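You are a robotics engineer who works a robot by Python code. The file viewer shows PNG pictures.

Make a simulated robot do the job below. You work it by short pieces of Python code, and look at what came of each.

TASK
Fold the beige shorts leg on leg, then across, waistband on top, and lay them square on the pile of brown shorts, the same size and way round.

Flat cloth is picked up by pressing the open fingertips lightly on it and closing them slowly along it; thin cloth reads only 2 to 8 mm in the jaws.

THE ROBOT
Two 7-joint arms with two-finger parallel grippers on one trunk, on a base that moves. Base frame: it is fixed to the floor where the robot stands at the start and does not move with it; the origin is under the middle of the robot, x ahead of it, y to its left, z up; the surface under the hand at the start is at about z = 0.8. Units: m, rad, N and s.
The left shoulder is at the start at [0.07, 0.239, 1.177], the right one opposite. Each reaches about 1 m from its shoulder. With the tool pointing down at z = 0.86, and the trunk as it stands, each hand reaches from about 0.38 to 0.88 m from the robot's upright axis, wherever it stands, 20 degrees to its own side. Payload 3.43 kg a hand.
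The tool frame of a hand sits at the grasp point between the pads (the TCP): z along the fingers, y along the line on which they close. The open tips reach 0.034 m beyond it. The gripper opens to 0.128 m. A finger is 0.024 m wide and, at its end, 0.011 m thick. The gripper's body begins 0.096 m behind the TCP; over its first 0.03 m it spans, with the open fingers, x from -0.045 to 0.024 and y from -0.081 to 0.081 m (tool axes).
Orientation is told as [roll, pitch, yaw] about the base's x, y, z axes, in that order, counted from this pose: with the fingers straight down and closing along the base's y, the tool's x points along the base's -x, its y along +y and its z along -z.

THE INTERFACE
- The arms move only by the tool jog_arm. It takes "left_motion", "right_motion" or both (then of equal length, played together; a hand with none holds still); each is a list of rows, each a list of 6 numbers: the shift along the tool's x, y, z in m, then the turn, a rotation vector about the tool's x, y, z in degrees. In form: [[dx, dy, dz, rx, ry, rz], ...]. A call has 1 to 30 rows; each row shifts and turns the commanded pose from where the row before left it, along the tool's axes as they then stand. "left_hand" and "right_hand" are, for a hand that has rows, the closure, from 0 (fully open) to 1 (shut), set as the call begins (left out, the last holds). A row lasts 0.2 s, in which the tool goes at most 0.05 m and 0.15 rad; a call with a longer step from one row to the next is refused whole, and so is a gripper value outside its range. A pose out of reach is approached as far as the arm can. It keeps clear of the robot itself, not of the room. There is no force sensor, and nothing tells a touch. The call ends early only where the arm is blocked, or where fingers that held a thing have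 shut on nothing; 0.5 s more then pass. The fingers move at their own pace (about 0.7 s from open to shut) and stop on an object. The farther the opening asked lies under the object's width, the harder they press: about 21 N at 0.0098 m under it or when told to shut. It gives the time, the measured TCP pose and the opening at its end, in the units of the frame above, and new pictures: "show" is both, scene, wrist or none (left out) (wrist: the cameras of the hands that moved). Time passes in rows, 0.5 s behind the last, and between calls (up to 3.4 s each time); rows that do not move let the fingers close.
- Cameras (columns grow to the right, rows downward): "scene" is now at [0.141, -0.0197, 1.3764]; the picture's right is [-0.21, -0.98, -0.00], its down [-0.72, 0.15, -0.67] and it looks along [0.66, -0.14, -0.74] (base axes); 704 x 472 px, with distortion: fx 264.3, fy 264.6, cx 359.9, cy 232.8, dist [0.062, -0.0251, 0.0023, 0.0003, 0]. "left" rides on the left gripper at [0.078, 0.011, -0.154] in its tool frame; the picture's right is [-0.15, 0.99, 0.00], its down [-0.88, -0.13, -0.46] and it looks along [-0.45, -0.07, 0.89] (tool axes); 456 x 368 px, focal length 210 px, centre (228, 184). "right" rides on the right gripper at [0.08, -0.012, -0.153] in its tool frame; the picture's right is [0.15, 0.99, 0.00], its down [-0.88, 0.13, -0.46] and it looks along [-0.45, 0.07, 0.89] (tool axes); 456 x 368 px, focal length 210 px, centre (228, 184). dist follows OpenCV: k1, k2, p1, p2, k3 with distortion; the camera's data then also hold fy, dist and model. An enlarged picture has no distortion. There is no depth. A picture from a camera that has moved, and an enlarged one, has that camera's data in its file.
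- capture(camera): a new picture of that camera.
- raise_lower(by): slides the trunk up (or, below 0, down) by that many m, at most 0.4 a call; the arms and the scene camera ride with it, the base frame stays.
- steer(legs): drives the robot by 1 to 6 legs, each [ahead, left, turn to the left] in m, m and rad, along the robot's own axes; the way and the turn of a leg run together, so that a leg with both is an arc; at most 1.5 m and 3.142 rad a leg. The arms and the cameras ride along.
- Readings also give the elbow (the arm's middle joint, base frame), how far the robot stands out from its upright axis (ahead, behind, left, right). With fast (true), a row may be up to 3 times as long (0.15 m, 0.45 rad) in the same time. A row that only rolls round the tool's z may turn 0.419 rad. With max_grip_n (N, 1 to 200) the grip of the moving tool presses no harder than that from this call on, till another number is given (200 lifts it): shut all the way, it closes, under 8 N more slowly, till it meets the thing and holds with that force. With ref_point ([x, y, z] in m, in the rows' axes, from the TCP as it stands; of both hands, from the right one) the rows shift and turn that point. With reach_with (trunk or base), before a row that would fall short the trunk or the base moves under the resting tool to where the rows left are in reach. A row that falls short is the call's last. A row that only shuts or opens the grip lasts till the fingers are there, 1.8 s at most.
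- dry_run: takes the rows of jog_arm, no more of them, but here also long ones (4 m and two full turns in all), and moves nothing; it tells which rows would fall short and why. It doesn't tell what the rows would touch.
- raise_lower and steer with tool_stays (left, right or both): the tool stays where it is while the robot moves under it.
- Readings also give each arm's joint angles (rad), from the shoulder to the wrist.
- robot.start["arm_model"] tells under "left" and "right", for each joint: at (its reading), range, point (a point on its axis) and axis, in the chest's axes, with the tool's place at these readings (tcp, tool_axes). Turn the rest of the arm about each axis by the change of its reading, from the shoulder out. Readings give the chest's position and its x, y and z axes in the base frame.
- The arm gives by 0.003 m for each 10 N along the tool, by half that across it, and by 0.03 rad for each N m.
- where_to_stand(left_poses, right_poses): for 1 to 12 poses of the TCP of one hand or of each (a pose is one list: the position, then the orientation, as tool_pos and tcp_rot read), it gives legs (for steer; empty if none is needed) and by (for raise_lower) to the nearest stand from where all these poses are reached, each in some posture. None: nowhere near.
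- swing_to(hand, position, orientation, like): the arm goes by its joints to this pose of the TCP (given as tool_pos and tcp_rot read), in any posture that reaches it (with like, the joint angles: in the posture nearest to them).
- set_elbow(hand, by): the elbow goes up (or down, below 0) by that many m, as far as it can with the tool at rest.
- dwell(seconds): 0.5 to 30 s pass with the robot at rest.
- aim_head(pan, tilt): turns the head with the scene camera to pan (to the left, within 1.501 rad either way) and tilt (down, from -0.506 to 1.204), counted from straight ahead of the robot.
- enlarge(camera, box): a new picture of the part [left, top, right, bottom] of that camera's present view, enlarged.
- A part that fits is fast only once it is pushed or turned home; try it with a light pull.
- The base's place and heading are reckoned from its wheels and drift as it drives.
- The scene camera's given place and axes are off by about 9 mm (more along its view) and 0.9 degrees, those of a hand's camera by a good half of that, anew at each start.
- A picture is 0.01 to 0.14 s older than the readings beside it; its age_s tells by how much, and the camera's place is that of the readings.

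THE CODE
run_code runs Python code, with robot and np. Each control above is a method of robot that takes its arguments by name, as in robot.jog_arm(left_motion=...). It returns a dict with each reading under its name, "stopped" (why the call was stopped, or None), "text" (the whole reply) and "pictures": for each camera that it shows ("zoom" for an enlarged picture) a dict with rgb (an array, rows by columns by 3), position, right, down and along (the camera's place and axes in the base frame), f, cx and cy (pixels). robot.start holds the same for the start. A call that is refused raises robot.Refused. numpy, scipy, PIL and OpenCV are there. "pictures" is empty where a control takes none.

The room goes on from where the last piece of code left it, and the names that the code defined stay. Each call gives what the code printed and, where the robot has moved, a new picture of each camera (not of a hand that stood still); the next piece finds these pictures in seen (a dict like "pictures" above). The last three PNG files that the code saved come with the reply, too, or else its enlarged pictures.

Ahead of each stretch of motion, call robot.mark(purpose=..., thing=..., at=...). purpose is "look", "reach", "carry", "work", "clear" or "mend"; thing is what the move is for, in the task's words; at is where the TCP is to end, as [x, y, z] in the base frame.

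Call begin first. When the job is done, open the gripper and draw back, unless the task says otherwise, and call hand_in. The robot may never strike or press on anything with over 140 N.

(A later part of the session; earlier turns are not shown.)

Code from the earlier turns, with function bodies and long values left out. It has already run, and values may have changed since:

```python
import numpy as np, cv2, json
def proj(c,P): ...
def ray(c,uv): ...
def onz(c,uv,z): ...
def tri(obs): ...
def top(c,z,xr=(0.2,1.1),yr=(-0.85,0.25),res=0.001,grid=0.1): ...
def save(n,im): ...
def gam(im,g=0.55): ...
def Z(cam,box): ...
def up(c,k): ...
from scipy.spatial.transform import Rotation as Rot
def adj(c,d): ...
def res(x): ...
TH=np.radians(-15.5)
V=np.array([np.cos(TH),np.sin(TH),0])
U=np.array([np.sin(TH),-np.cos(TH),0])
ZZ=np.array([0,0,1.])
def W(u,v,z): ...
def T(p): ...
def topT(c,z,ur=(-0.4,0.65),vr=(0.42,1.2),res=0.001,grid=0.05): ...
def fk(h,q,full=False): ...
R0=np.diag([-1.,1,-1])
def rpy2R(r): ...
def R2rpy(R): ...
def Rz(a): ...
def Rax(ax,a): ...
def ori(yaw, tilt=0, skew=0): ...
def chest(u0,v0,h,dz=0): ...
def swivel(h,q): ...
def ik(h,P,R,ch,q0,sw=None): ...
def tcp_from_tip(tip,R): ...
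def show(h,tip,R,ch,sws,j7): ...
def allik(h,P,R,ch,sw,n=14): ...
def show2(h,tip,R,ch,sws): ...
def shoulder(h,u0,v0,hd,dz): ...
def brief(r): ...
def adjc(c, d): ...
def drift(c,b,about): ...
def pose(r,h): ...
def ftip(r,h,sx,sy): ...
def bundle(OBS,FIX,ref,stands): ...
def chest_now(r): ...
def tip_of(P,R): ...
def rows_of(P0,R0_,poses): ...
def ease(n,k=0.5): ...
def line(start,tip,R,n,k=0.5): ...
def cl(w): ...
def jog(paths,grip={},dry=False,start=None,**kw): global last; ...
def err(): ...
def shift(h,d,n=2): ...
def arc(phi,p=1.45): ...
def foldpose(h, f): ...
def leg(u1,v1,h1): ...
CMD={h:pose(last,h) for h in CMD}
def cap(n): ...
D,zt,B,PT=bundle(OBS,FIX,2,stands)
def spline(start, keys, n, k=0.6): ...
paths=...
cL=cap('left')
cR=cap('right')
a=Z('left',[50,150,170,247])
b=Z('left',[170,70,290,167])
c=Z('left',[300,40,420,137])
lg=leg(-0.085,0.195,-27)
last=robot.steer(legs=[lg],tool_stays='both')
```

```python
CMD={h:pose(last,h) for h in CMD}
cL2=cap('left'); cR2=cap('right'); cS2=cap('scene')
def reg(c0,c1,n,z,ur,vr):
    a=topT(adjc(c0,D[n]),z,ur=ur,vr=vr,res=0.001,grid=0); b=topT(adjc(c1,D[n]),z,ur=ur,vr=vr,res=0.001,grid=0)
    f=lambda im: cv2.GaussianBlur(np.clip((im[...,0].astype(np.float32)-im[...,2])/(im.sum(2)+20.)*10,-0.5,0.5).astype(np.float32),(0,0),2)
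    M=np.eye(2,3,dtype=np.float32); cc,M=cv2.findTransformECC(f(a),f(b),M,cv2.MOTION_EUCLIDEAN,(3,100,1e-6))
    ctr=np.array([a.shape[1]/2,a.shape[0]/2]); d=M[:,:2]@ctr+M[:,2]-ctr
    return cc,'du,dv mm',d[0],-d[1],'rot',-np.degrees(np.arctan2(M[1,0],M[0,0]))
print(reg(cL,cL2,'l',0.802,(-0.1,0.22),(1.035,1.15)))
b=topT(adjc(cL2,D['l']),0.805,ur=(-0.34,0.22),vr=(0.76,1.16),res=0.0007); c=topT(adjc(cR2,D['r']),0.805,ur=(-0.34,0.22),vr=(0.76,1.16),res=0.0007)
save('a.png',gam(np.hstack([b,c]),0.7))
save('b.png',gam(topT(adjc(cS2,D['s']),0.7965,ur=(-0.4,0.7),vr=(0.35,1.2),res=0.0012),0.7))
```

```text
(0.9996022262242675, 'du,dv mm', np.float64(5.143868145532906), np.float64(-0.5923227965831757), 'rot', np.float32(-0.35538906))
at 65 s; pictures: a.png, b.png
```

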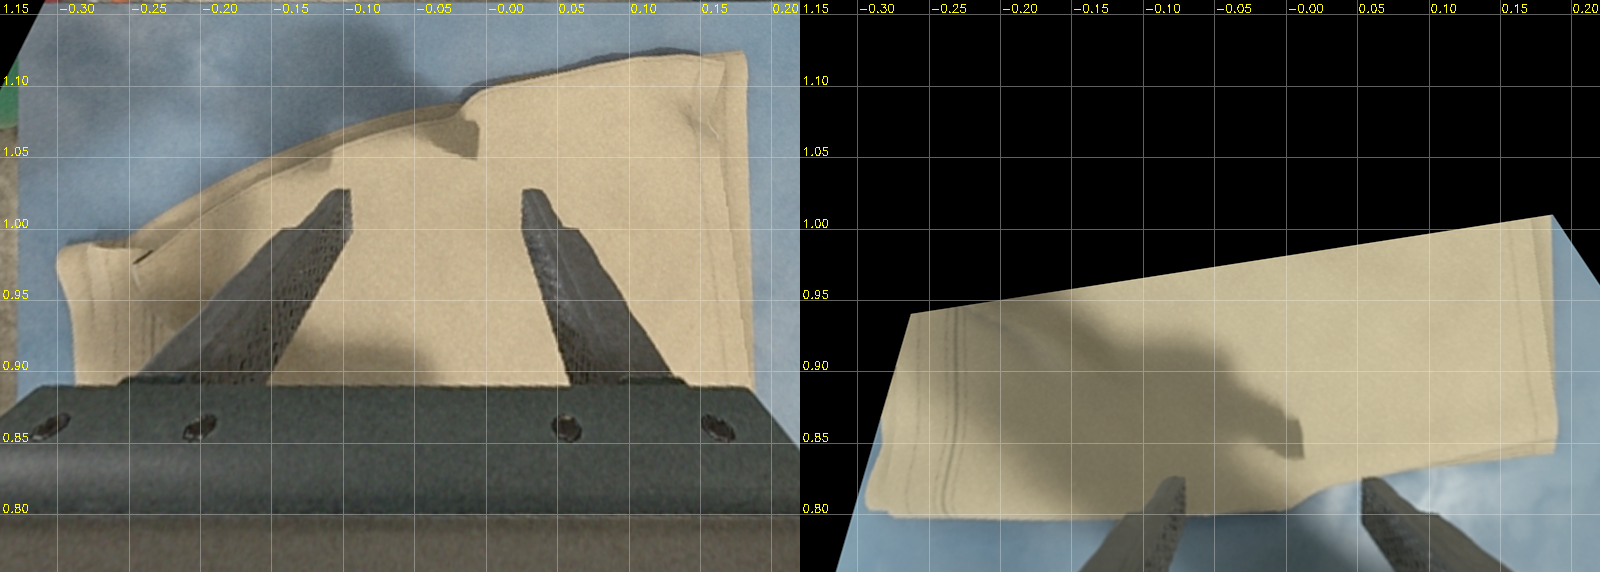

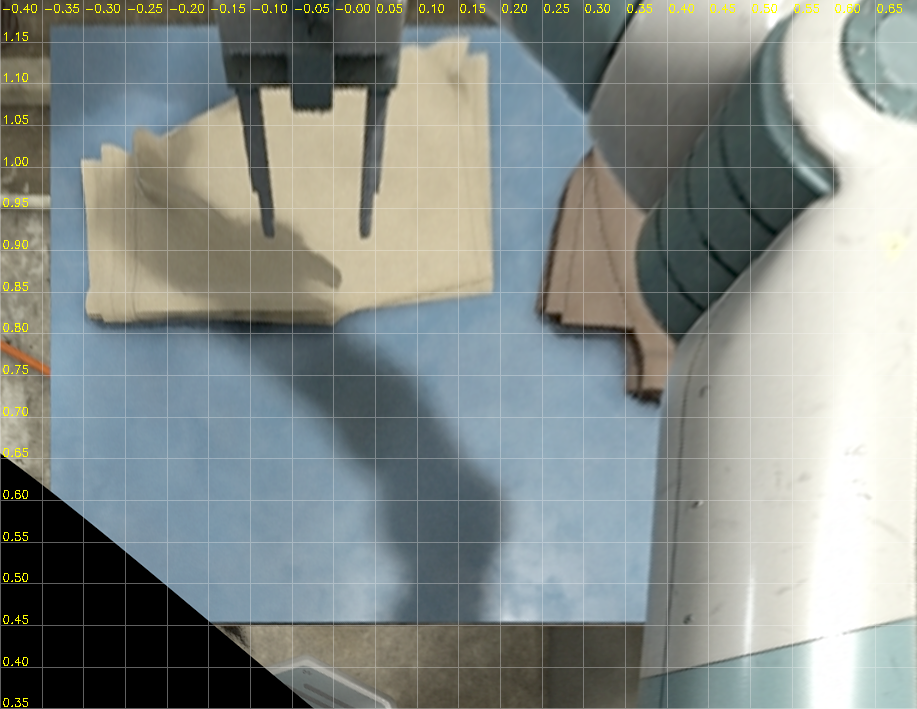

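```python
Rg=ori(180,0,3.5)
paths={'left':spline(CMD['left'],[(W(-0.029,1.05,0.84),ori(180,1,3)),(W(-0.029,1.051,0.8055),Rg)],8,0.9),'right':spline(CMD['right'],[(W(-0.016,0.844,0.84),ori(180,0,3)),(W(-0.016,0.845,0.8055),Rg)],8,0.9)}
if jog(paths,dry=True):
    robot.mark(purpose='reach',thing='beige shorts, cross-fold line',at=[float(x) for x in paths['right'][-1][0]])
    jog(paths,{'left':0.08,'right':0.08}); brief(last); err()
```

```text
dry: every row is in reach
stopped: None clock 67.7
  left tcpT [-0.0282  1.051   0.8401] tipT [-0.0282  1.0511  0.8061] rot [  0.    0.1 167.9] grip 0.0796 elbT [-0.256  0.797  1.102] q [1.354, 0.522, -1.368, 0.901, -1.78, 1.524, 0.895]
  right tcpT [-0.0149  0.8442  0.8396] tipT [-0.015   0.8443  0.8056] rot [ -0.1   0.1 167.7] grip 0.0805 elbT [0.2   0.578 1.106] q [1.389, -0.304, -1.58, 0.946, -1.742, 1.501, 0.73]
  base uv [-0.0847  0.2036] h -27.07 out [0.88, 0.3, 0.5, 0.31] chest [0.2226, 0.0228, 1.178]
  err left [0.8 0.1 0.6] mm [ 0.11  0.01 -0.12] deg
  err right [ 1.  -0.7  0.1] mm [ 0.11  0.12 -0.3 ] deg
at 68 s; pictures: scene, right, left
```

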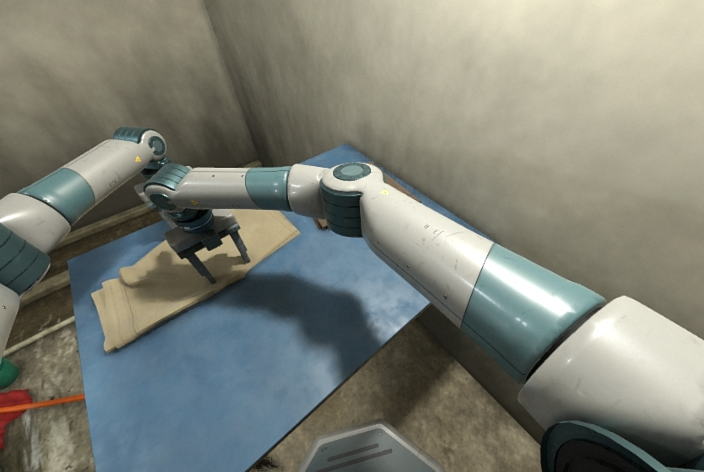

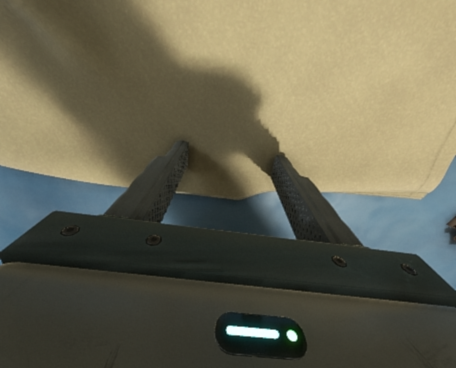

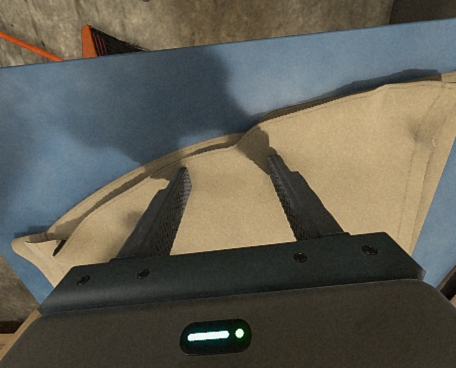

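```python
robot.mark(purpose='work',thing='beige shorts, pinch the cross-fold line',at=[float(x) for x in CMD['right'][0]-ZZ*0.004])
jog({'left':shift('left',-ZZ*0.004,1),'right':shift('right',-ZZ*0.0045,1)}); err()
```

```text
err left [ 1.1 -0.2  3.4] mm [ 0.17  0.01 -0.01] deg
  err right [ 0.9 -0.8  3.5] mm [ 0.28  0.13 -0.29] deg
at 68 s; pictures: scene
```

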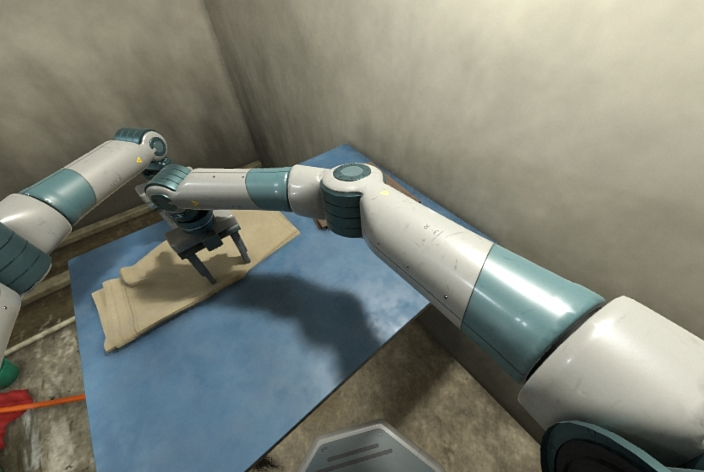

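```python
hold=lambda n=1:{h:[CMD[h]]*n for h in CMD}
for w in (0.067,0.054):
    jog(hold(),{'left':w,'right':w}); print(last['left_grip_width'],last['right_grip_width'],last['clock'])
err()
a=Z('left',[130,90,330,251]); b=Z('right',[130,90,330,251]); save('a.png',gam(np.hstack([up(a,1.7),up(b,1.7)]),0.8))
Z9=Z('scene',[70,190,330,365]); save('b.png',gam(up(Z9,1.6),0.8))
```

```text
0.0673 0.0679 69.1
0.055 0.0534 70.3
  err left [ 2.1 -0.5  3.3] mm [ 0.12 -0.16 -0.01] deg
  err right [ 0.9 -0.9  3.3] mm [0.16 0.13 0.11] deg
at 70 s; pictures: scene, right, left, a.png, b.png
```

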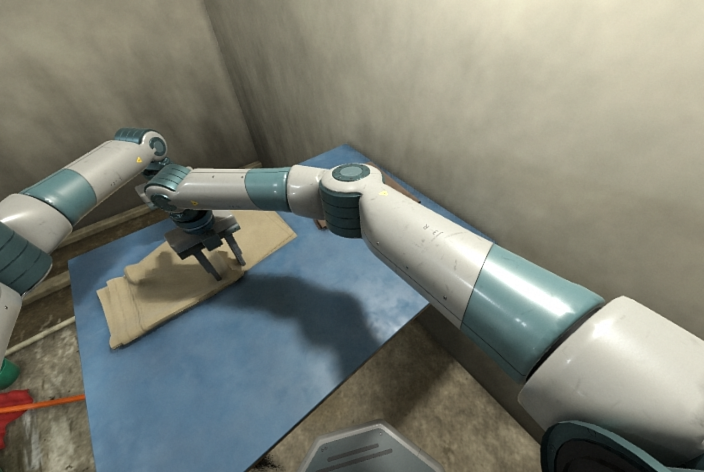

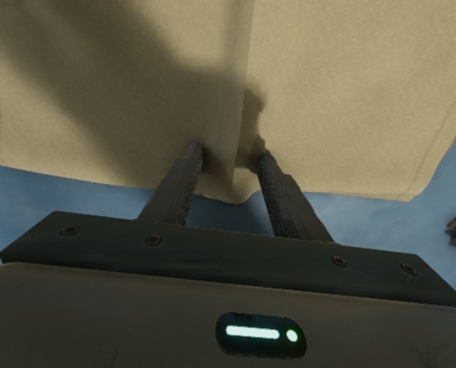

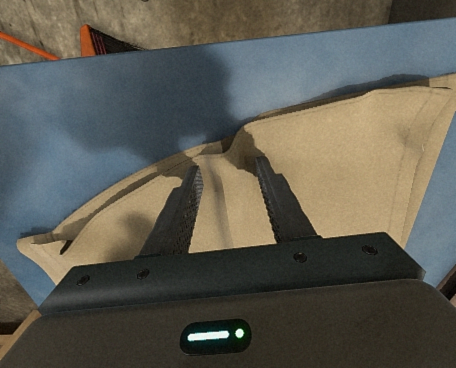

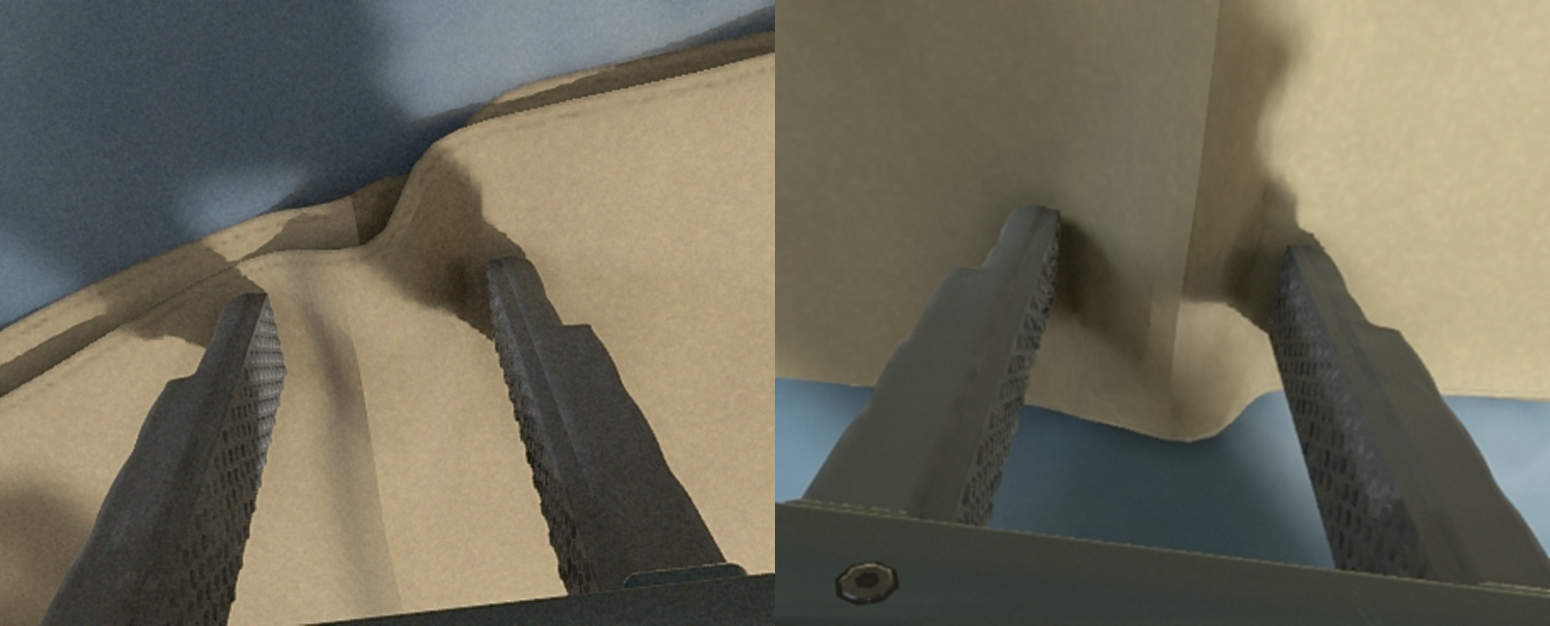

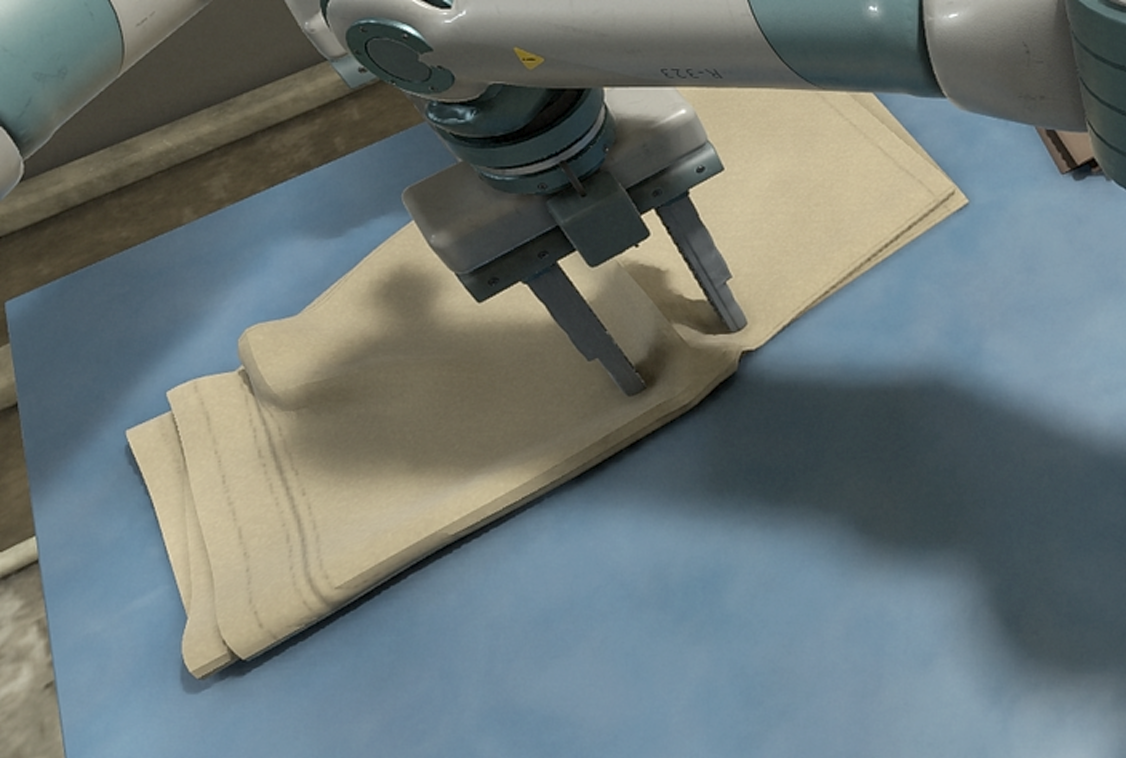

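```python
for w in (0.040,0.026):
    jog(hold(),{'left':w,'right':w}); print(last['left_grip_width'],last['right_grip_width'],last['clock'])
jog({h:shift(h,ZZ*0.0005,2) for h in CMD},{'left':0,'right':0}); brief(last); err()
a=Z('left',[130,90,330,251]); b=Z('right',[130,90,330,251]); save('a.png',gam(np.hstack([up(a,1.7),up(b,1.7)]),0.8))
Z9=Z('scene',[70,190,330,365]); save('b.png',gam(up(Z9,1.6),0.8))
```

```text
0.0394 0.0411 71.2
0.0274 0.027 72.2
stopped: None clock 74.5
  left tcpT [-0.0272  1.0502  0.8394] tipT [-0.0274  1.0503  0.8054] rot [ -0.3   0.2 168.2] grip 0.0115 elbT [-0.254  0.796  1.101] q [1.354, 0.515, -1.37, 0.892, -1.784, 1.522, 0.899]
  right tcpT [-0.0142  0.8444  0.8396] tipT [-0.0141  0.8443  0.8056] rot [  0.1  -0.2 168. ] grip 0.0115 elbT [0.196 0.578 1.106] q [1.389, -0.312, -1.581, 0.923, -1.738, 1.504, 0.71]
  base uv [-0.0847  0.2035] h -27.07 out [0.88, 0.3, 0.5, 0.31] chest [0.2208, 0.0234, 1.178]
  err left [ 1.6 -0.7  3.4] mm [0.15 0.3  0.22] deg
  err right [ 1.9 -0.7  4.1] mm [-0.22 -0.13 -0.01] deg
at 74 s; pictures: scene, right, left, a.png, b.png
```

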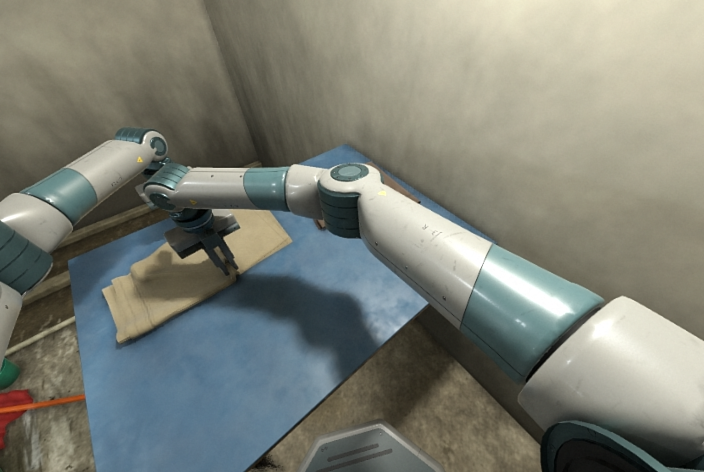

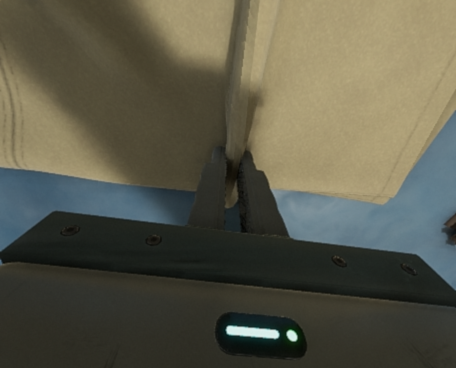

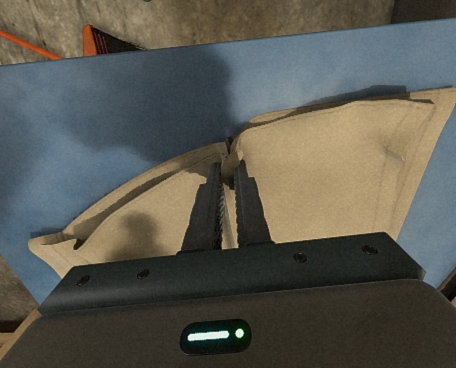

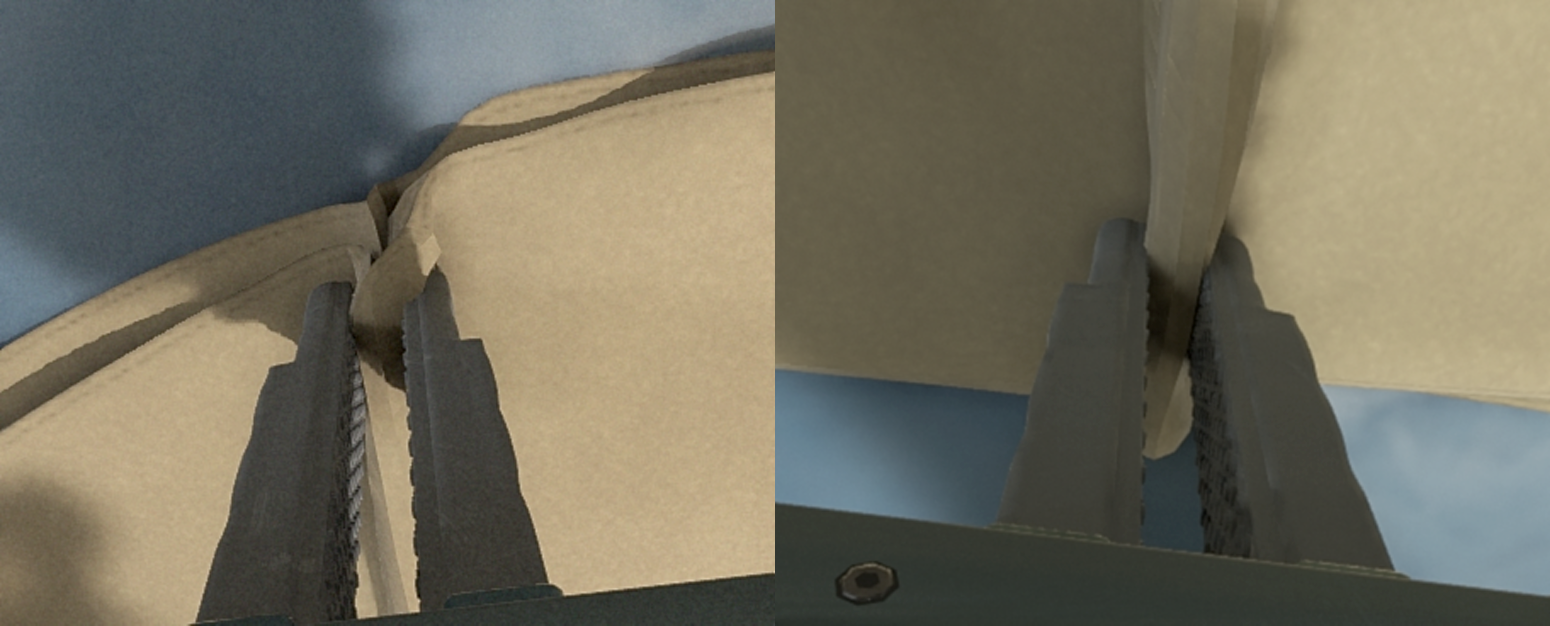

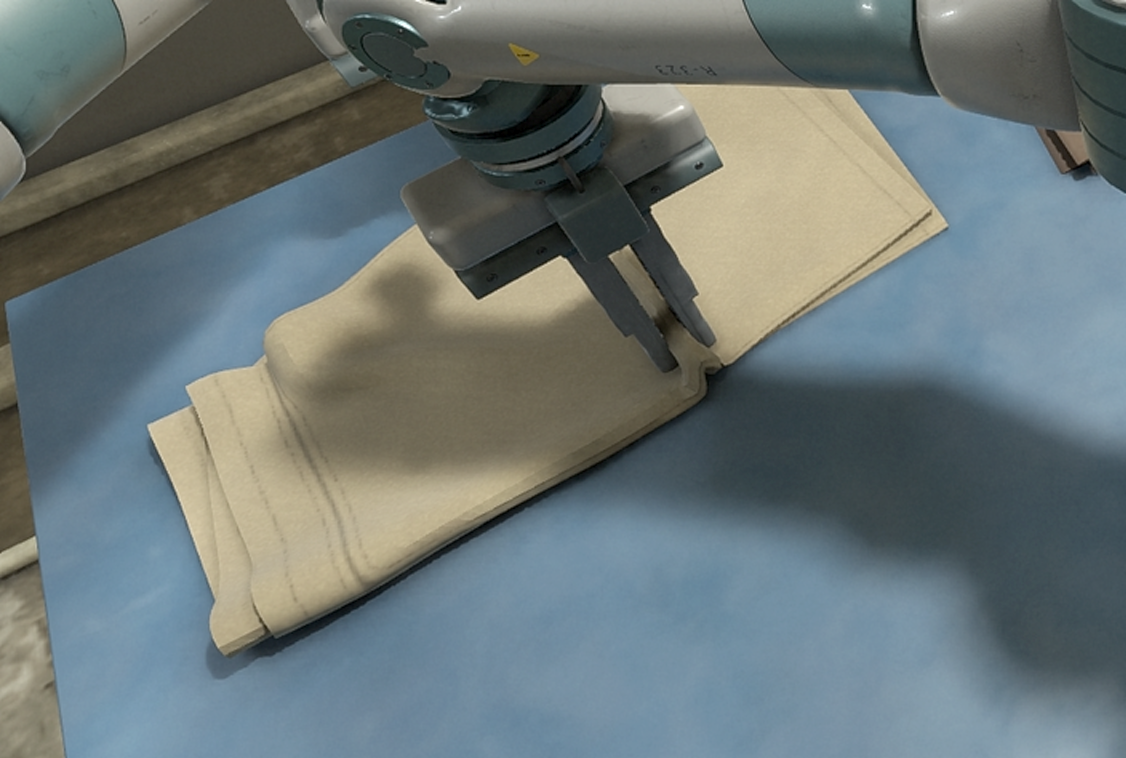

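```python
paths={h:line(CMD[h],tip_of(*CMD[h])+ZZ*0.11,CMD[h][1],9,0.8) for h in CMD}
if jog(paths,dry=True):
    robot.mark(purpose='work',thing='fold the beige shorts across',at=[float(x) for x in paths['right'][-1][0]+ZZ*0.19])
    jog(paths); brief(last); err()
    a=Z('left',[110,80,350,274]); b=Z('right',[110,80,350,274]); save('a.png',gam(np.hstack([up(a,1.7),up(b,1.7)]),0.8))
    Z9=Z('scene',[70,170,330,345]); save('b.png',gam(up(Z9,1.6),0.8))
```

```text
dry: every row is in reach
stopped: None clock 76.9
  left tcpT [-0.0274  1.051   0.9454] tipT [-0.0275  1.051   0.9114] rot [ -0.2   0.  168.2] grip 0.0109 elbT [-0.261  0.802  1.155] q [1.492, 0.539, -1.347, 0.949, -1.74, 1.679, 0.929]
  right tcpT [-0.0149  0.8449  0.9448] tipT [-0.0149  0.8448  0.9108] rot [  0.   -0.3 168.1] grip 0.0096 elbT [0.205 0.583 1.168] q [1.539, -0.298, -1.492, 0.984, -1.646, 1.627, 0.745]
  base uv [-0.0847  0.2035] h -27.07 out [0.88, 0.3, 0.51, 0.31] chest [0.2231, 0.0225, 1.1779]
  err left [ 1.5  0.  -0.6] mm [-0.01  0.23  0.22] deg
  err right [ 1.1 -0.2 -0.7] mm [-0.29 -0.02  0.11] deg
at 77 s; pictures: scene, right, left, a.png, b.png
```

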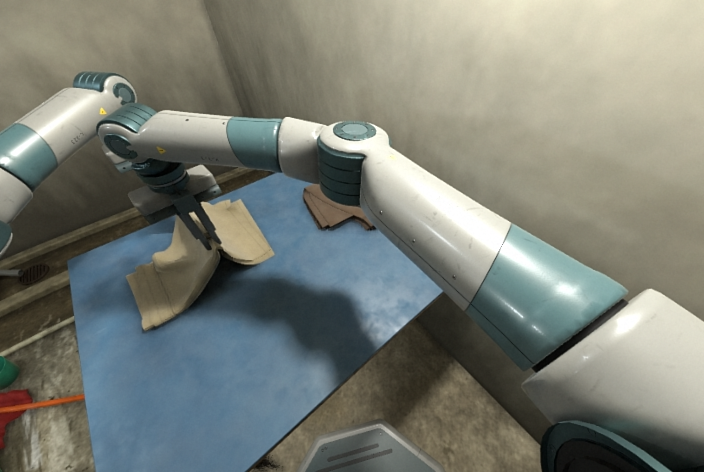

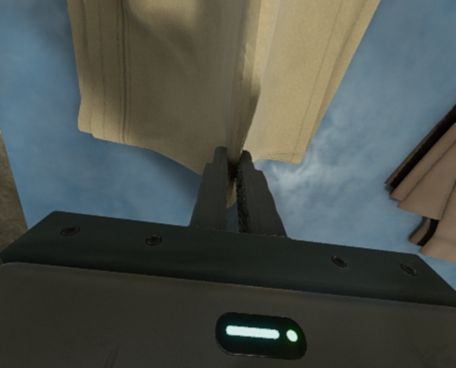

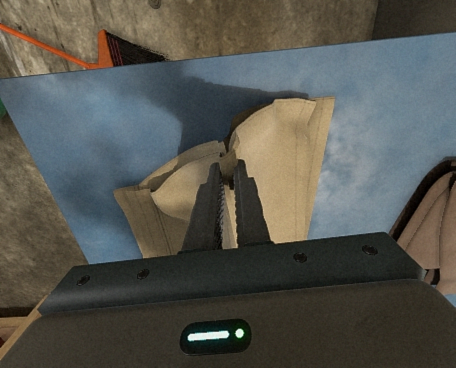

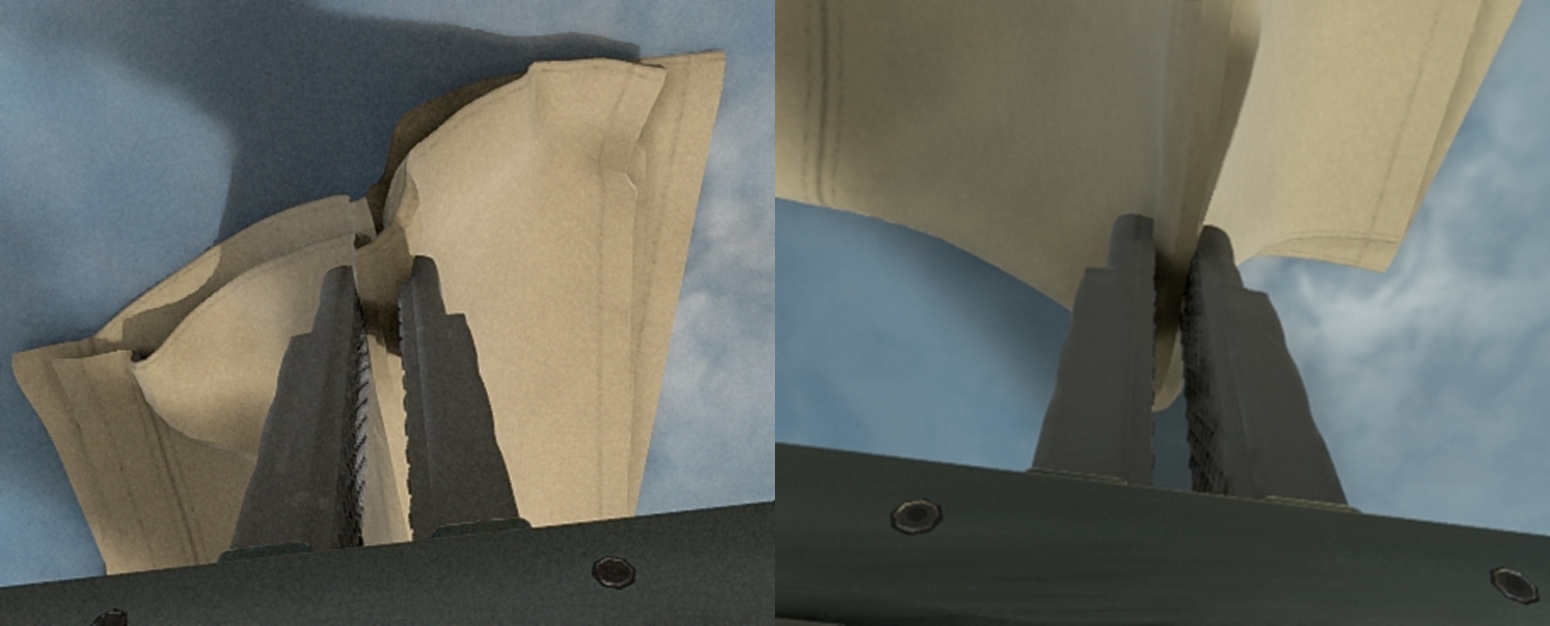

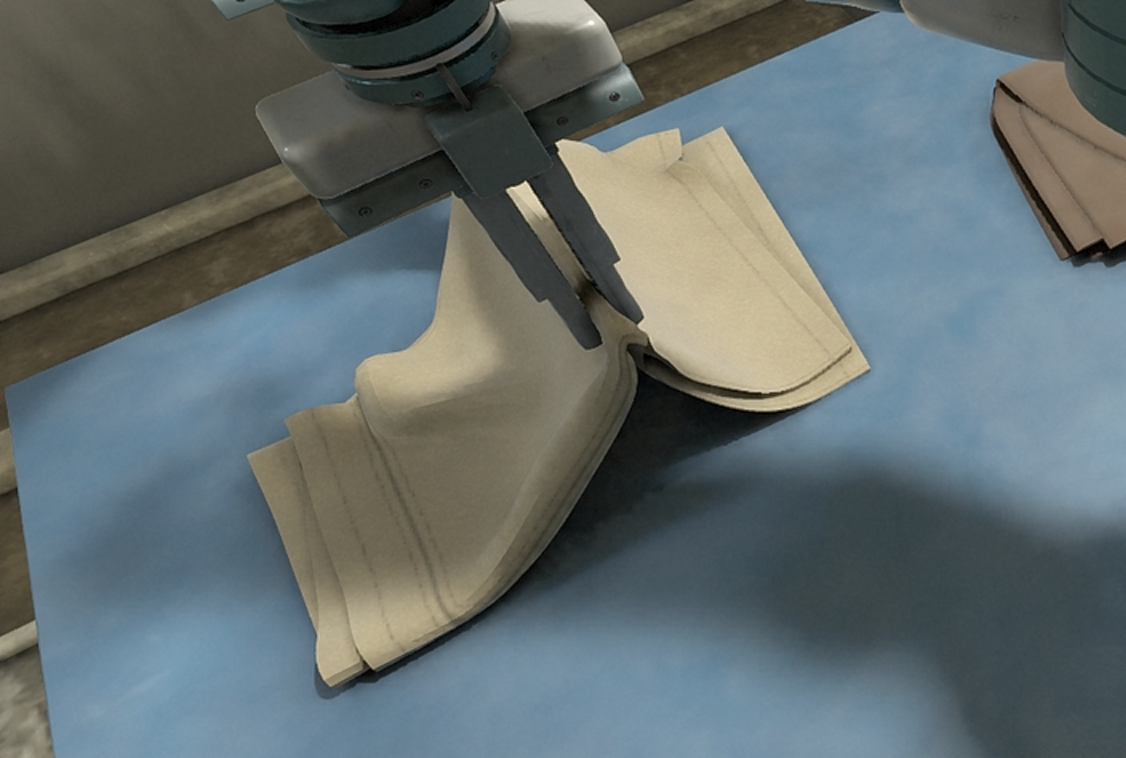

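```python
PA=np.radians(-5.5); Bv=np.cos(PA)*U+np.sin(PA)*V; Av=-np.sin(PA)*U+np.cos(PA)*V
FR=W(0.572,0.961,0)
def PW(b,a,z): return FR+b*Bv+a*Av+z*ZZ
def PTc(p): d=np.asarray(p)-FR; return np.array([d@Bv,d@Av,p[2]])
SP=np.linalg.norm(tip_of(*CMD['left'])-tip_of(*CMD['right'])); print('spacing',SP)
def crestR(ang,lam,t): return Rz(ang)@Rax(U,t)@Rax(V,-lam)@Rz(np.degrees(TH)+270)@R0
print('check',np.degrees(Rot.from_matrix(crestR(-86.5,0,0)@CMD['right'][1].T).magnitude()))
def both(tipR,ang,lam,t,sp=None,lamL=None,tL=None):
    R=crestR(ang,lam,t); RLh=crestR(ang,lam if lamL is None else lamL,t if tL is None else tL); tl=tipR-(sp or SP)*(Rz(ang)@U)
    return {'right':(tcp_from_tip(tipR,R),R),'left':(tcp_from_tip(tl,RLh),RLh)}
def check(ps,every=3):
    ch=chest_now(last); q={h:np.array(last[h+'_joint angles']) for h in CMD}
    for i,p in enumerate(ps):
        s=''
        for h in ('right','left'):
            q[h],e,el,sw=ik(h,*p[h],ch,q[h],92); pts=fk(h,q[h],True)[2]
            s+=' %s e%.3f d%.3f sw%.0f elb%s j6 %.2f j7 %.2f |'%(h[0],e,np.linalg.norm(pts[5]-pts[1]),sw,np.round(el,3),q[h][5],q[h][6])
        if i%every==0 or i==len(ps)-1: print(i,np.round(T(tip_of(*p['right'])),3),s)
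sm=lambda x:(lambda y:y*y*(3-2*y))(np.clip(x,0,1))
t0R=tip_of(*CMD['right']); ang0=-86.45
mid0=t0R-SP/2*(Rz(ang0)@U); ang1=-4.0; t1R=PW(-0.063,-0.30,1.10); mid1=t1R-SP/2*(Rz(ang1)@U)
ps=[]
for i in range(1,31):
    zf=sm(i/13); f=sm((i-8)/22); ang=ang0+(ang1-ang0)*f
    m=mid0+(mid1-mid0)*f; m[2]=mid0[2]+(1.10-mid0[2])*zf
    ps.append(both(m+SP/2*(Rz(ang)@U),ang,25*sm((f-0.25)/0.75),-7*sm((f-0.5)/0.5),lamL=20*sm((f-0.25)/0.75)))
check(ps)
carry={h:[p[h] for p in ps] for h in CMD}
print({h:np.abs(np.array(rows_of(*CMD[h],carry[h]))).max(0) for h in CMD})
jog(carry,dry=True)
print('lay path')
check([ps[-1]]+[both(PW(-0.043,a,z),-4,lam,t,lamL=20) for a,z,lam,t in [(-0.30,1.075,27,-8),(-0.23,1.0,26,-6),(-0.15,0.92,25,0),(-0.09,0.86,25,6),(-0.05,0.853,26,13)]],1)
```

```text
spacing 0.20641039218023877
check 3.668411310197248e-16
0 [-0.016  0.845  0.915]  r e0.000 d0.708 sw92 elb[0.202 0.587 1.177] j6 1.60 j7 0.74 | l e0.000 d0.715 sw92 elb[-0.262  0.806  1.176] j6 1.60 j7 0.92 |
3 [-0.016  0.845  0.954]  r e0.000 d0.710 sw92 elb[0.201 0.587 1.199] j6 1.64 j7 0.73 | l e0.000 d0.716 sw92 elb[-0.26   0.806  1.199] j6 1.65 j7 0.92 |
6 [-0.016  0.845  1.017]  r e0.000 d0.716 sw92 elb[0.193 0.584 1.235] j6 1.72 j7 0.71 | l e0.000 d0.723 sw92 elb[-0.252  0.802  1.235] j6 1.72 j7 0.89 |
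9 [-0.003  0.839  1.075]  r e0.000 d0.719 sw92 elb[0.198 0.578 1.268] j6 1.79 j7 0.66 | l e0.000 d0.730 sw92 elb[-0.239  0.796  1.268] j6 1.79 j7 0.91 |
12 [0.056 0.812 1.1  ]  r e0.000 d0.688 sw92 elb[0.267 0.563 1.283] j6 1.82 j7 0.55 | l e0.000 d0.717 sw92 elb[-0.237  0.793  1.282] j6 1.83 j7 1.18 |
15 [0.147 0.775 1.1  ]  r e0.000 d0.646 sw92 elb[0.357 0.527 1.283] j6 1.82 j7 0.31 | l e0.000 d0.688 sw92 elb[-0.233  0.792  1.282] j6 1.82 j7 1.63 |
18 [0.25  0.739 1.1  ]  r e0.000 d0.634 sw92 elb[0.414 0.49  1.283] j6 1.92 j7 -0.08 | l e0.000 d0.662 sw92 elb[-0.219  0.791  1.282] j6 1.77 j7 2.12 |
21 [0.348 0.708 1.1  ]  r e0.000 d0.634 sw87 elb[0.444 0.461 1.295] j6 2.01 j7 -0.52 | l e0.000 d0.635 sw92 elb[-0.203  0.79   1.278] j6 1.64 j7 2.59 |
24 [0.425 0.685 1.1  ]  r e0.000 d0.624 sw82 elb[0.468 0.431 1.307] j6 2.01 j7 -0.88 | l e0.000 d0.609 sw90 elb[-0.181  0.785  1.282] j6 1.47 j7 3.00 |
27 [0.471 0.671 1.1  ]  r e0.000 d0.611 sw84 elb[0.493 0.404 1.299] j6 2.01 j7 -1.08 | l e0.000 d0.595 sw53 elb[-0.154  0.714  1.42 ] j6 0.98 j7 3.00 |
29 [0.481 0.668 1.1  ]  r e0.000 d0.608 sw85 elb[0.499 0.398 1.295] j6 2.01 j7 -1.13 | l e0.000 d0.593 sw47 elb[-0.141  0.695  1.437] j6 0.91 j7 3.00 |
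{'left': array([0.0311, 0.0143, 0.0217, 0.6544, 2.7322, 5.6107]), 'right': array([0.0297, 0.025 , 0.0217, 0.9013, 3.3959, 5.6008])}
dry: every row is in reach
lay path
0 [0.481 0.668 1.1  ]  r e0.000 d0.608 sw85 elb[0.499 0.398 1.295] j6 2.01 j7 -1.13 | l e0.000 d0.593 sw47 elb[-0.141  0.695  1.437] j6 0.91 j7 3.00 |
1 [0.5   0.667 1.075]  r e0.000 d0.607 sw86 elb[0.506 0.397 1.275] j6 2.01 j7 -1.16 | l e0.000 d0.603 sw48 elb[-0.119  0.701  1.419] j6 0.90 j7 3.00 |
2 [0.507 0.736 1.   ]  r e0.000 d0.655 sw92 elb[0.48  0.445 1.209] j6 1.93 j7 -1.25 | l e0.000 d0.632 sw60 elb[-0.116  0.75   1.329] j6 0.96 j7 3.00 |
3 [0.515 0.816 0.92 ]  r e0.000 d0.707 sw92 elb[0.438 0.488 1.166] j6 1.69 j7 -1.32 | l e0.000 d0.666 sw92 elb[-0.117  0.78   1.168] j6 1.25 j7 2.99 |
4 [0.521 0.876 0.86 ]  r e0.000 d0.744 sw92 elb[0.387 0.522 1.133] j6 1.45 j7 -1.39 | l e0.000 d0.696 sw92 elb[-0.102  0.772  1.134] j6 1.15 j7 2.86 |
5 [0.524 0.915 0.853]  r e0.000 d0.755 sw92 elb[0.362 0.536 1.126] j6 1.30 j7 -1.38 | l e0.000 d0.705 sw92 elb[-0.096  0.768  1.128] j6 1.10 j7 2.82 |
at 77 s; pictures: scene
```

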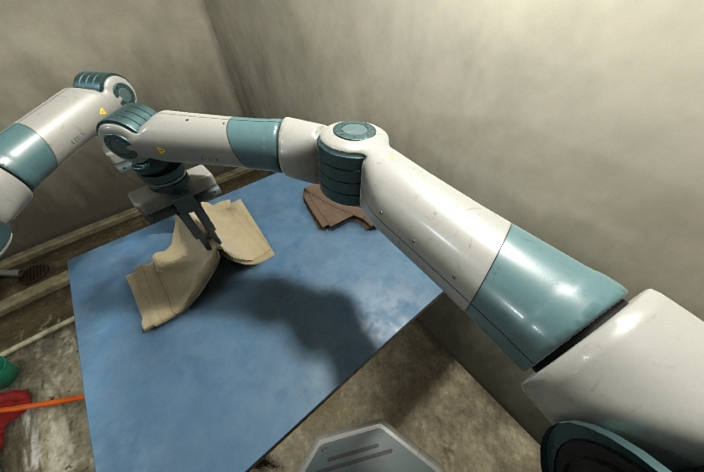

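```python
def one(h,p,dz,sw=92):
    cp,cR=chest_now(last); q0=np.array([1.5,0.6,-1.4,1.4,-1.7,1.7,-1.0]) if h=='right' else np.array([1.5,0.6,-1.4,1.4,-1.7,1.3,2.8])
    q,e,el,s=ik(h,*p[h],(cp+dz*ZZ,cR),q0,sw); pts=fk(h,q,True)[2]
    return '%s e%.3f d%.3f sw%.0f elbu %.3f j5 %.2f j6 %.2f j7 %.2f'%(h[0],e,np.linalg.norm(pts[5]-pts[1]),s,el[0],q[4],q[5],q[6])
for dz in (0,0.1,0.19):
    for lam,t in ((25,-8),(30,-8),(22,-15),(22,-24)):
        print(dz,lam,t,one('right',both(PW(-0.043,-0.295,1.075),-4,lam,t),dz))
    for lam,t in ((10,0),(20,0),(20,10),(20,-10)):
        print('   ',dz,lam,t,one('left',both(PW(-0.043,-0.295,1.075),-4,lam,t),dz))
    for lam,t in ((24,13),(24,20),(24,27)):
        p=both(PW(-0.043,-0.05,0.853),-4,lam,t); print('   end',dz,lam,t,one('right',p,dz),one('left',p,dz))
```

```text
0 25 -8 r e0.000 d0.615 sw87 elbu 0.505 j5 -1.71 j6 2.01 j7 -1.18
0 30 -8 r e0.000 d0.605 sw84 elbu 0.500 j5 -1.75 j6 2.01 j7 -1.15
0 22 -15 r e0.000 d0.648 sw82 elbu 0.487 j5 -1.59 j6 2.01 j7 -1.28
0 22 -24 r e0.000 d0.679 sw70 elbu 0.454 j5 -1.46 j6 2.01 j7 -1.41
    0 10 0 l e0.000 d0.624 sw37 elbu -0.071 j5 -0.65 j6 1.01 j7 3.00
    0 20 0 l e0.000 d0.585 sw37 elbu -0.108 j5 -0.65 j6 0.76 j7 3.00
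    0 20 10 l e0.001 d0.559 sw21 elbu -0.083 j5 -0.60 j6 0.56 j7 3.00
    0 20 -10 l e0.000 d0.612 sw51 elbu -0.122 j5 -0.69 j6 0.95 j7 3.00
   end 0 24 13 r e0.000 d0.756 sw92 elbu 0.364 j5 -2.08 j6 1.29 j7 -1.41 l e0.000 d0.696 sw92 elbu -0.114 j5 -1.76 j6 1.03 j7 2.83
   end 0 24 20 r e0.000 d0.730 sw92 elbu 0.413 j5 -2.16 j6 1.24 j7 -1.21 l e0.000 d0.675 sw92 elbu -0.125 j5 -1.96 j6 1.01 j7 2.96
   end 0 24 27 r e0.000 d0.705 sw92 elbu 0.442 j5 -2.25 j6 1.18 j7 -1.05 l e0.000 d0.656 sw101 elbu -0.133 j5 -2.24 j6 1.10 j7 3.00
0.1 25 -8 r e0.000 d0.601 sw92 elbu 0.516 j5 -1.87 j6 1.97 j7 -1.13
0.1 30 -8 r e0.000 d0.592 sw91 elbu 0.512 j5 -1.94 j6 2.01 j7 -1.10
0.1 22 -15 r e0.000 d0.634 sw90 elbu 0.502 j5 -1.79 j6 2.01 j7 -1.23
0.1 22 -24 r e0.000 d0.668 sw81 elbu 0.475 j5 -1.66 j6 2.01 j7 -1.33
    0.1 10 0 l e0.000 d0.605 sw31 elbu -0.040 j5 -0.65 j6 0.79 j7 3.00
    0.1 20 0 l e0.000 d0.568 sw31 elbu -0.070 j5 -0.67 j6 0.53 j7 3.00
    0.1 20 10 l e0.000 d0.542 sw13 elbu -0.029 j5 -0.57 j6 0.31 j7 3.00
    0.1 20 -10 l e0.000 d0.596 sw48 elbu -0.102 j5 -0.74 j6 0.75 j7 3.00
   end 0.1 24 13 r e0.004 d0.768 sw92 elbu 0.300 j5 -2.29 j6 1.09 j7 -1.55 l e0.000 d0.715 sw92 elbu -0.101 j5 -1.80 j6 0.89 j7 2.76
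   end 0.1 24 20 r e0.000 d0.749 sw92 elbu 0.379 j5 -2.20 j6 1.08 j7 -1.23 l e0.000 d0.696 sw92 elbu -0.113 j5 -2.02 j6 0.87 j7 2.93
   end 0.1 24 27 r e0.000 d0.727 sw92 elbu 0.415 j5 -2.32 j6 1.03 j7 -1.04 l e0.000 d0.679 sw101 elbu -0.125 j5 -2.32 j6 0.95 j7 3.00
0.19 25 -8 r e0.000 d0.602 sw92 elbu 0.515 j5 -1.97 j6 1.88 j7 -1.10
0.19 30 -8 r e0.000 d0.595 sw92 elbu 0.509 j5 -2.05 j6 1.92 j7 -1.07
0.19 22 -15 r e0.000 d0.635 sw92 elbu 0.501 j5 -1.90 j6 1.93 j7 -1.21
0.19 22 -24 r e0.000 d0.671 sw90 elbu 0.475 j5 -1.87 j6 2.01 j7 -1.33
    0.19 10 0 l e0.000 d0.603 sw27 elbu -0.007 j5 -0.66 j6 0.61 j7 3.00
    0.19 20 0 l e0.000 d0.567 sw26 elbu -0.030 j5 -0.68 j6 0.35 j7 3.00
    0.19 20 10 l e0.000 d0.541 sw152 elbu -0.057 j5 -2.60 j6 2.00 j7 3.00
    0.19 20 -10 l e0.000 d0.595 sw46 elbu -0.078 j5 -0.80 j6 0.61 j7 3.00
   end 0.19 24 13 r e0.024 d0.768 sw92 elbu 0.297 j5 -2.35 j6 0.95 j7 -1.49 l e0.000 d0.743 sw92 elbu -0.072 j5 -1.74 j6 0.76 j7 2.61
   end 0.19 24 20 r e0.007 d0.768 sw92 elbu 0.299 j5 -2.36 j6 0.85 j7 -1.43 l e0.000 d0.726 sw92 elbu -0.090 j5 -2.02 j6 0.73 j7 2.84
   end 0.19 24 27 r e0.000 d0.757 sw92 elbu 0.358 j5 -2.32 j6 0.83 j7 -1.12 l e0.000 d0.712 sw96 elbu -0.103 j5 -2.32 j6 0.76 j7 3.00
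at 77 s; pictures: none, as the robot has not moved
```

```python
def both(tipR,ang,lam,t,sp=None,lamL=None,tL=None,yL=0):
    R=crestR(ang,lam,t); RLh=crestR(ang,lam if lamL is None else lamL,t if tL is None else tL)@Rz(yL); tl=tipR-(sp or SP)*(Rz(ang)@U)
    return {'right':(tcp_from_tip(tipR,R),R),'left':(tcp_from_tip(tl,RLh),RLh)}
t1R=PW(-0.050,-0.285,1.098); mid1=t1R-SP/2*(Rz(ang1)@U)
ps=[]
for i in range(1,31):
    zf=sm(i/13); f=sm((i-8)/22); ang=ang0+(ang1-ang0)*f
    m=mid0+(mid1-mid0)*f; m[2]=mid0[2]+(1.098-mid0[2])*zf
    g=sm((f-0.25)/0.75); k=sm((f-0.4)/0.6)
    ps.append(both(m+SP/2*(Rz(ang)@U),ang,21*g,-17*k,lamL=17*g,tL=-20*k,yL=10*k))
check(ps)
carry={h:[p[h] for p in ps] for h in CMD}
print({h:np.abs(np.array(rows_of(*CMD[h],carry[h]))).max(0) for h in CMD})
ok=jog(carry,dry=True)
check([ps[-1]]+[both(PW(-0.043,a,z),-4,lam,t,lamL=lam-4,tL=t-2,yL=y) for a,z,lam,t,y in [(-0.28,1.07,22,-18,10),(-0.22,1.0,22,-14,7),(-0.15,0.925,22,-4,3),(-0.09,0.865,23,6,0),(-0.05,0.853,24,13,0)]],1)
```

```text
0 [-0.016  0.845  0.915]  r e0.000 d0.708 sw92 elb[0.202 0.587 1.177] j6 1.60 j7 0.74 | l e0.000 d0.715 sw92 elb[-0.262  0.806  1.176] j6 1.60 j7 0.92 |
3 [-0.016  0.845  0.954]  r e0.000 d0.710 sw92 elb[0.201 0.587 1.199] j6 1.64 j7 0.73 | l e0.000 d0.716 sw92 elb[-0.26   0.806  1.199] j6 1.64 j7 0.92 |
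6 [-0.016  0.845  1.015]  r e0.000 d0.716 sw92 elb[0.193 0.584 1.234] j6 1.72 j7 0.71 | l e0.000 d0.723 sw92 elb[-0.252  0.802  1.234] j6 1.72 j7 0.89 |
9 [-0.003  0.839  1.073]  r e0.000 d0.718 sw92 elb[0.198 0.578 1.267] j6 1.79 j7 0.66 | l e0.000 d0.730 sw92 elb[-0.239  0.796  1.267] j6 1.79 j7 0.91 |
12 [0.058 0.814 1.098]  r e0.000 d0.689 sw92 elb[0.267 0.563 1.282] j6 1.82 j7 0.54 | l e0.000 d0.719 sw92 elb[-0.234  0.793  1.281] j6 1.82 j7 1.18 |
15 [0.151 0.779 1.098]  r e0.000 d0.650 sw92 elb[0.357 0.527 1.282] j6 1.82 j7 0.29 | l e0.000 d0.693 sw92 elb[-0.226  0.792  1.281] j6 1.82 j7 1.62 |
18 [0.257 0.745 1.098]  r e0.000 d0.642 sw92 elb[0.416 0.489 1.282] j6 1.91 j7 -0.13 | l e0.000 d0.676 sw92 elb[-0.201  0.789  1.28 ] j6 1.80 j7 2.07 |
21 [0.358 0.717 1.098]  r e0.000 d0.667 sw85 elb[0.434 0.469 1.297] j6 2.01 j7 -0.65 | l e0.000 d0.681 sw92 elb[-0.158  0.781  1.275] j6 1.77 j7 2.41 |
24 [0.437 0.697 1.098]  r e0.000 d0.678 sw75 elb[0.441 0.454 1.318] j6 2.01 j7 -1.09 | l e0.000 d0.672 sw92 elb[-0.134  0.776  1.268] j6 1.63 j7 2.71 |
27 [0.485 0.685 1.098]  r e0.000 d0.672 sw76 elb[0.46  0.436 1.314] j6 2.01 j7 -1.30 | l e0.000 d0.659 sw92 elb[-0.118  0.771  1.265] j6 1.51 j7 2.95 |
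29 [0.495 0.682 1.098]  r e0.000 d0.669 sw77 elb[0.466 0.431 1.312] j6 2.01 j7 -1.35 | l e0.000 d0.656 sw91 elb[-0.113  0.768  1.267] j6 1.48 j7 3.00 |
{'left': array([0.0312, 0.0096, 0.0215, 2.0726, 3.0951, 5.4335]), 'right': array([0.03  , 0.0261, 0.0215, 1.5778, 3.3313, 5.8386])}
dry: every row is in reach
0 [0.495 0.682 1.098]  r e0.000 d0.669 sw77 elb[0.466 0.431 1.312] j6 2.01 j7 -1.35 | l e0.000 d0.656 sw91 elb[-0.113  0.768  1.267] j6 1.48 j7 3.00 |
1 [0.502 0.686 1.07 ]  r e0.000 d0.671 sw79 elb[0.468 0.439 1.289] j6 2.01 j7 -1.35 | l e0.000 d0.654 sw92 elb[-0.112  0.772  1.248] j6 1.44 j7 2.99 |
2 [0.508 0.746 1.   ]  r e0.000 d0.704 sw92 elb[0.446 0.479 1.21 ] j6 1.98 j7 -1.43 | l e0.000 d0.675 sw92 elb[-0.107  0.775  1.21 ] j6 1.40 j7 2.89 |
3 [0.515 0.816 0.925]  r e0.000 d0.727 sw92 elb[0.42  0.502 1.172] j6 1.71 j7 -1.43 | l e0.000 d0.692 sw92 elb[-0.098  0.772  1.173] j6 1.32 j7 2.84 |
4 [0.521 0.876 0.865]  r e0.000 d0.745 sw92 elb[0.39  0.521 1.138] j6 1.45 j7 -1.41 | l e0.000 d0.704 sw92 elb[-0.094  0.769  1.139] j6 1.19 j7 2.82 |
5 [0.524 0.915 0.853]  r e0.000 d0.756 sw92 elb[0.364 0.535 1.129] j6 1.29 j7 -1.41 | l e0.000 d0.711 sw92 elb[-0.092  0.767  1.129] j6 1.11 j7 2.78 |
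at 77 s; pictures: scene
```

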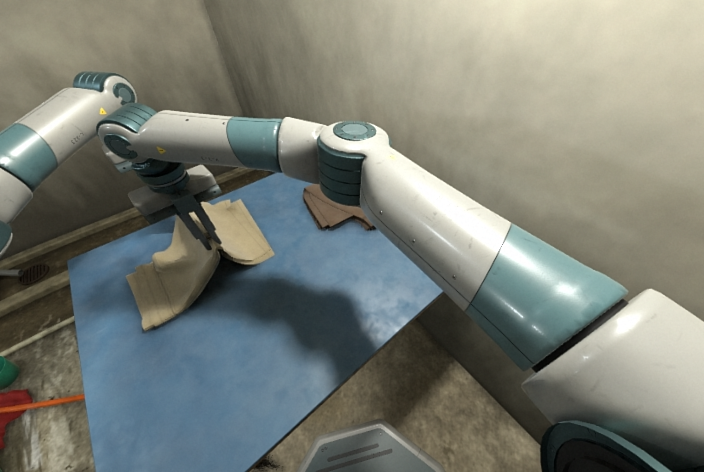

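```python
robot.mark(purpose='carry',thing='folded beige shorts, to the pile of brown shorts',at=[float(x) for x in carry['right'][-1][0]])
jog(carry); brief(last); err()
Z9=Z('scene',[170,60,470,300]); save('b.png',gam(up(Z9,1.8),0.7))
```

```text
stopped: None clock 83.5
  left tcpT [0.2838 0.706  1.1276] tipT [0.2931 0.6942 1.0971] rot [ -18.   -19.4 -113.4] grip 0.0097 elbT [-0.115  0.765  1.274] q [1.787, 0.182, -1.47, 1.297, -1.058, 1.457, 3.005]
  right tcpT [0.4864 0.6908 1.1274] tipT [0.4979 0.6806 1.0971] rot [ -18.4  -20.1 -103. ] grip 0.0085 elbT [0.45  0.422 1.357] q [2.061, 0.386, -2.061, 1.22, -1.328, 1.857, -1.358]
  base uv [-0.0847  0.2036] h -27.07 out [0.78, 0.3, 0.36, 0.46] chest [0.2209, 0.0201, 1.1781]
  err left [ 4.  -2.3 -0.9] mm [-0.17 -0.14 -0.01] deg
  err right [ 3.  -1.5 -0.9] mm [-0.24 -0.08 -0.01] deg
at 85 s; pictures: scene, right, left, b.png
```

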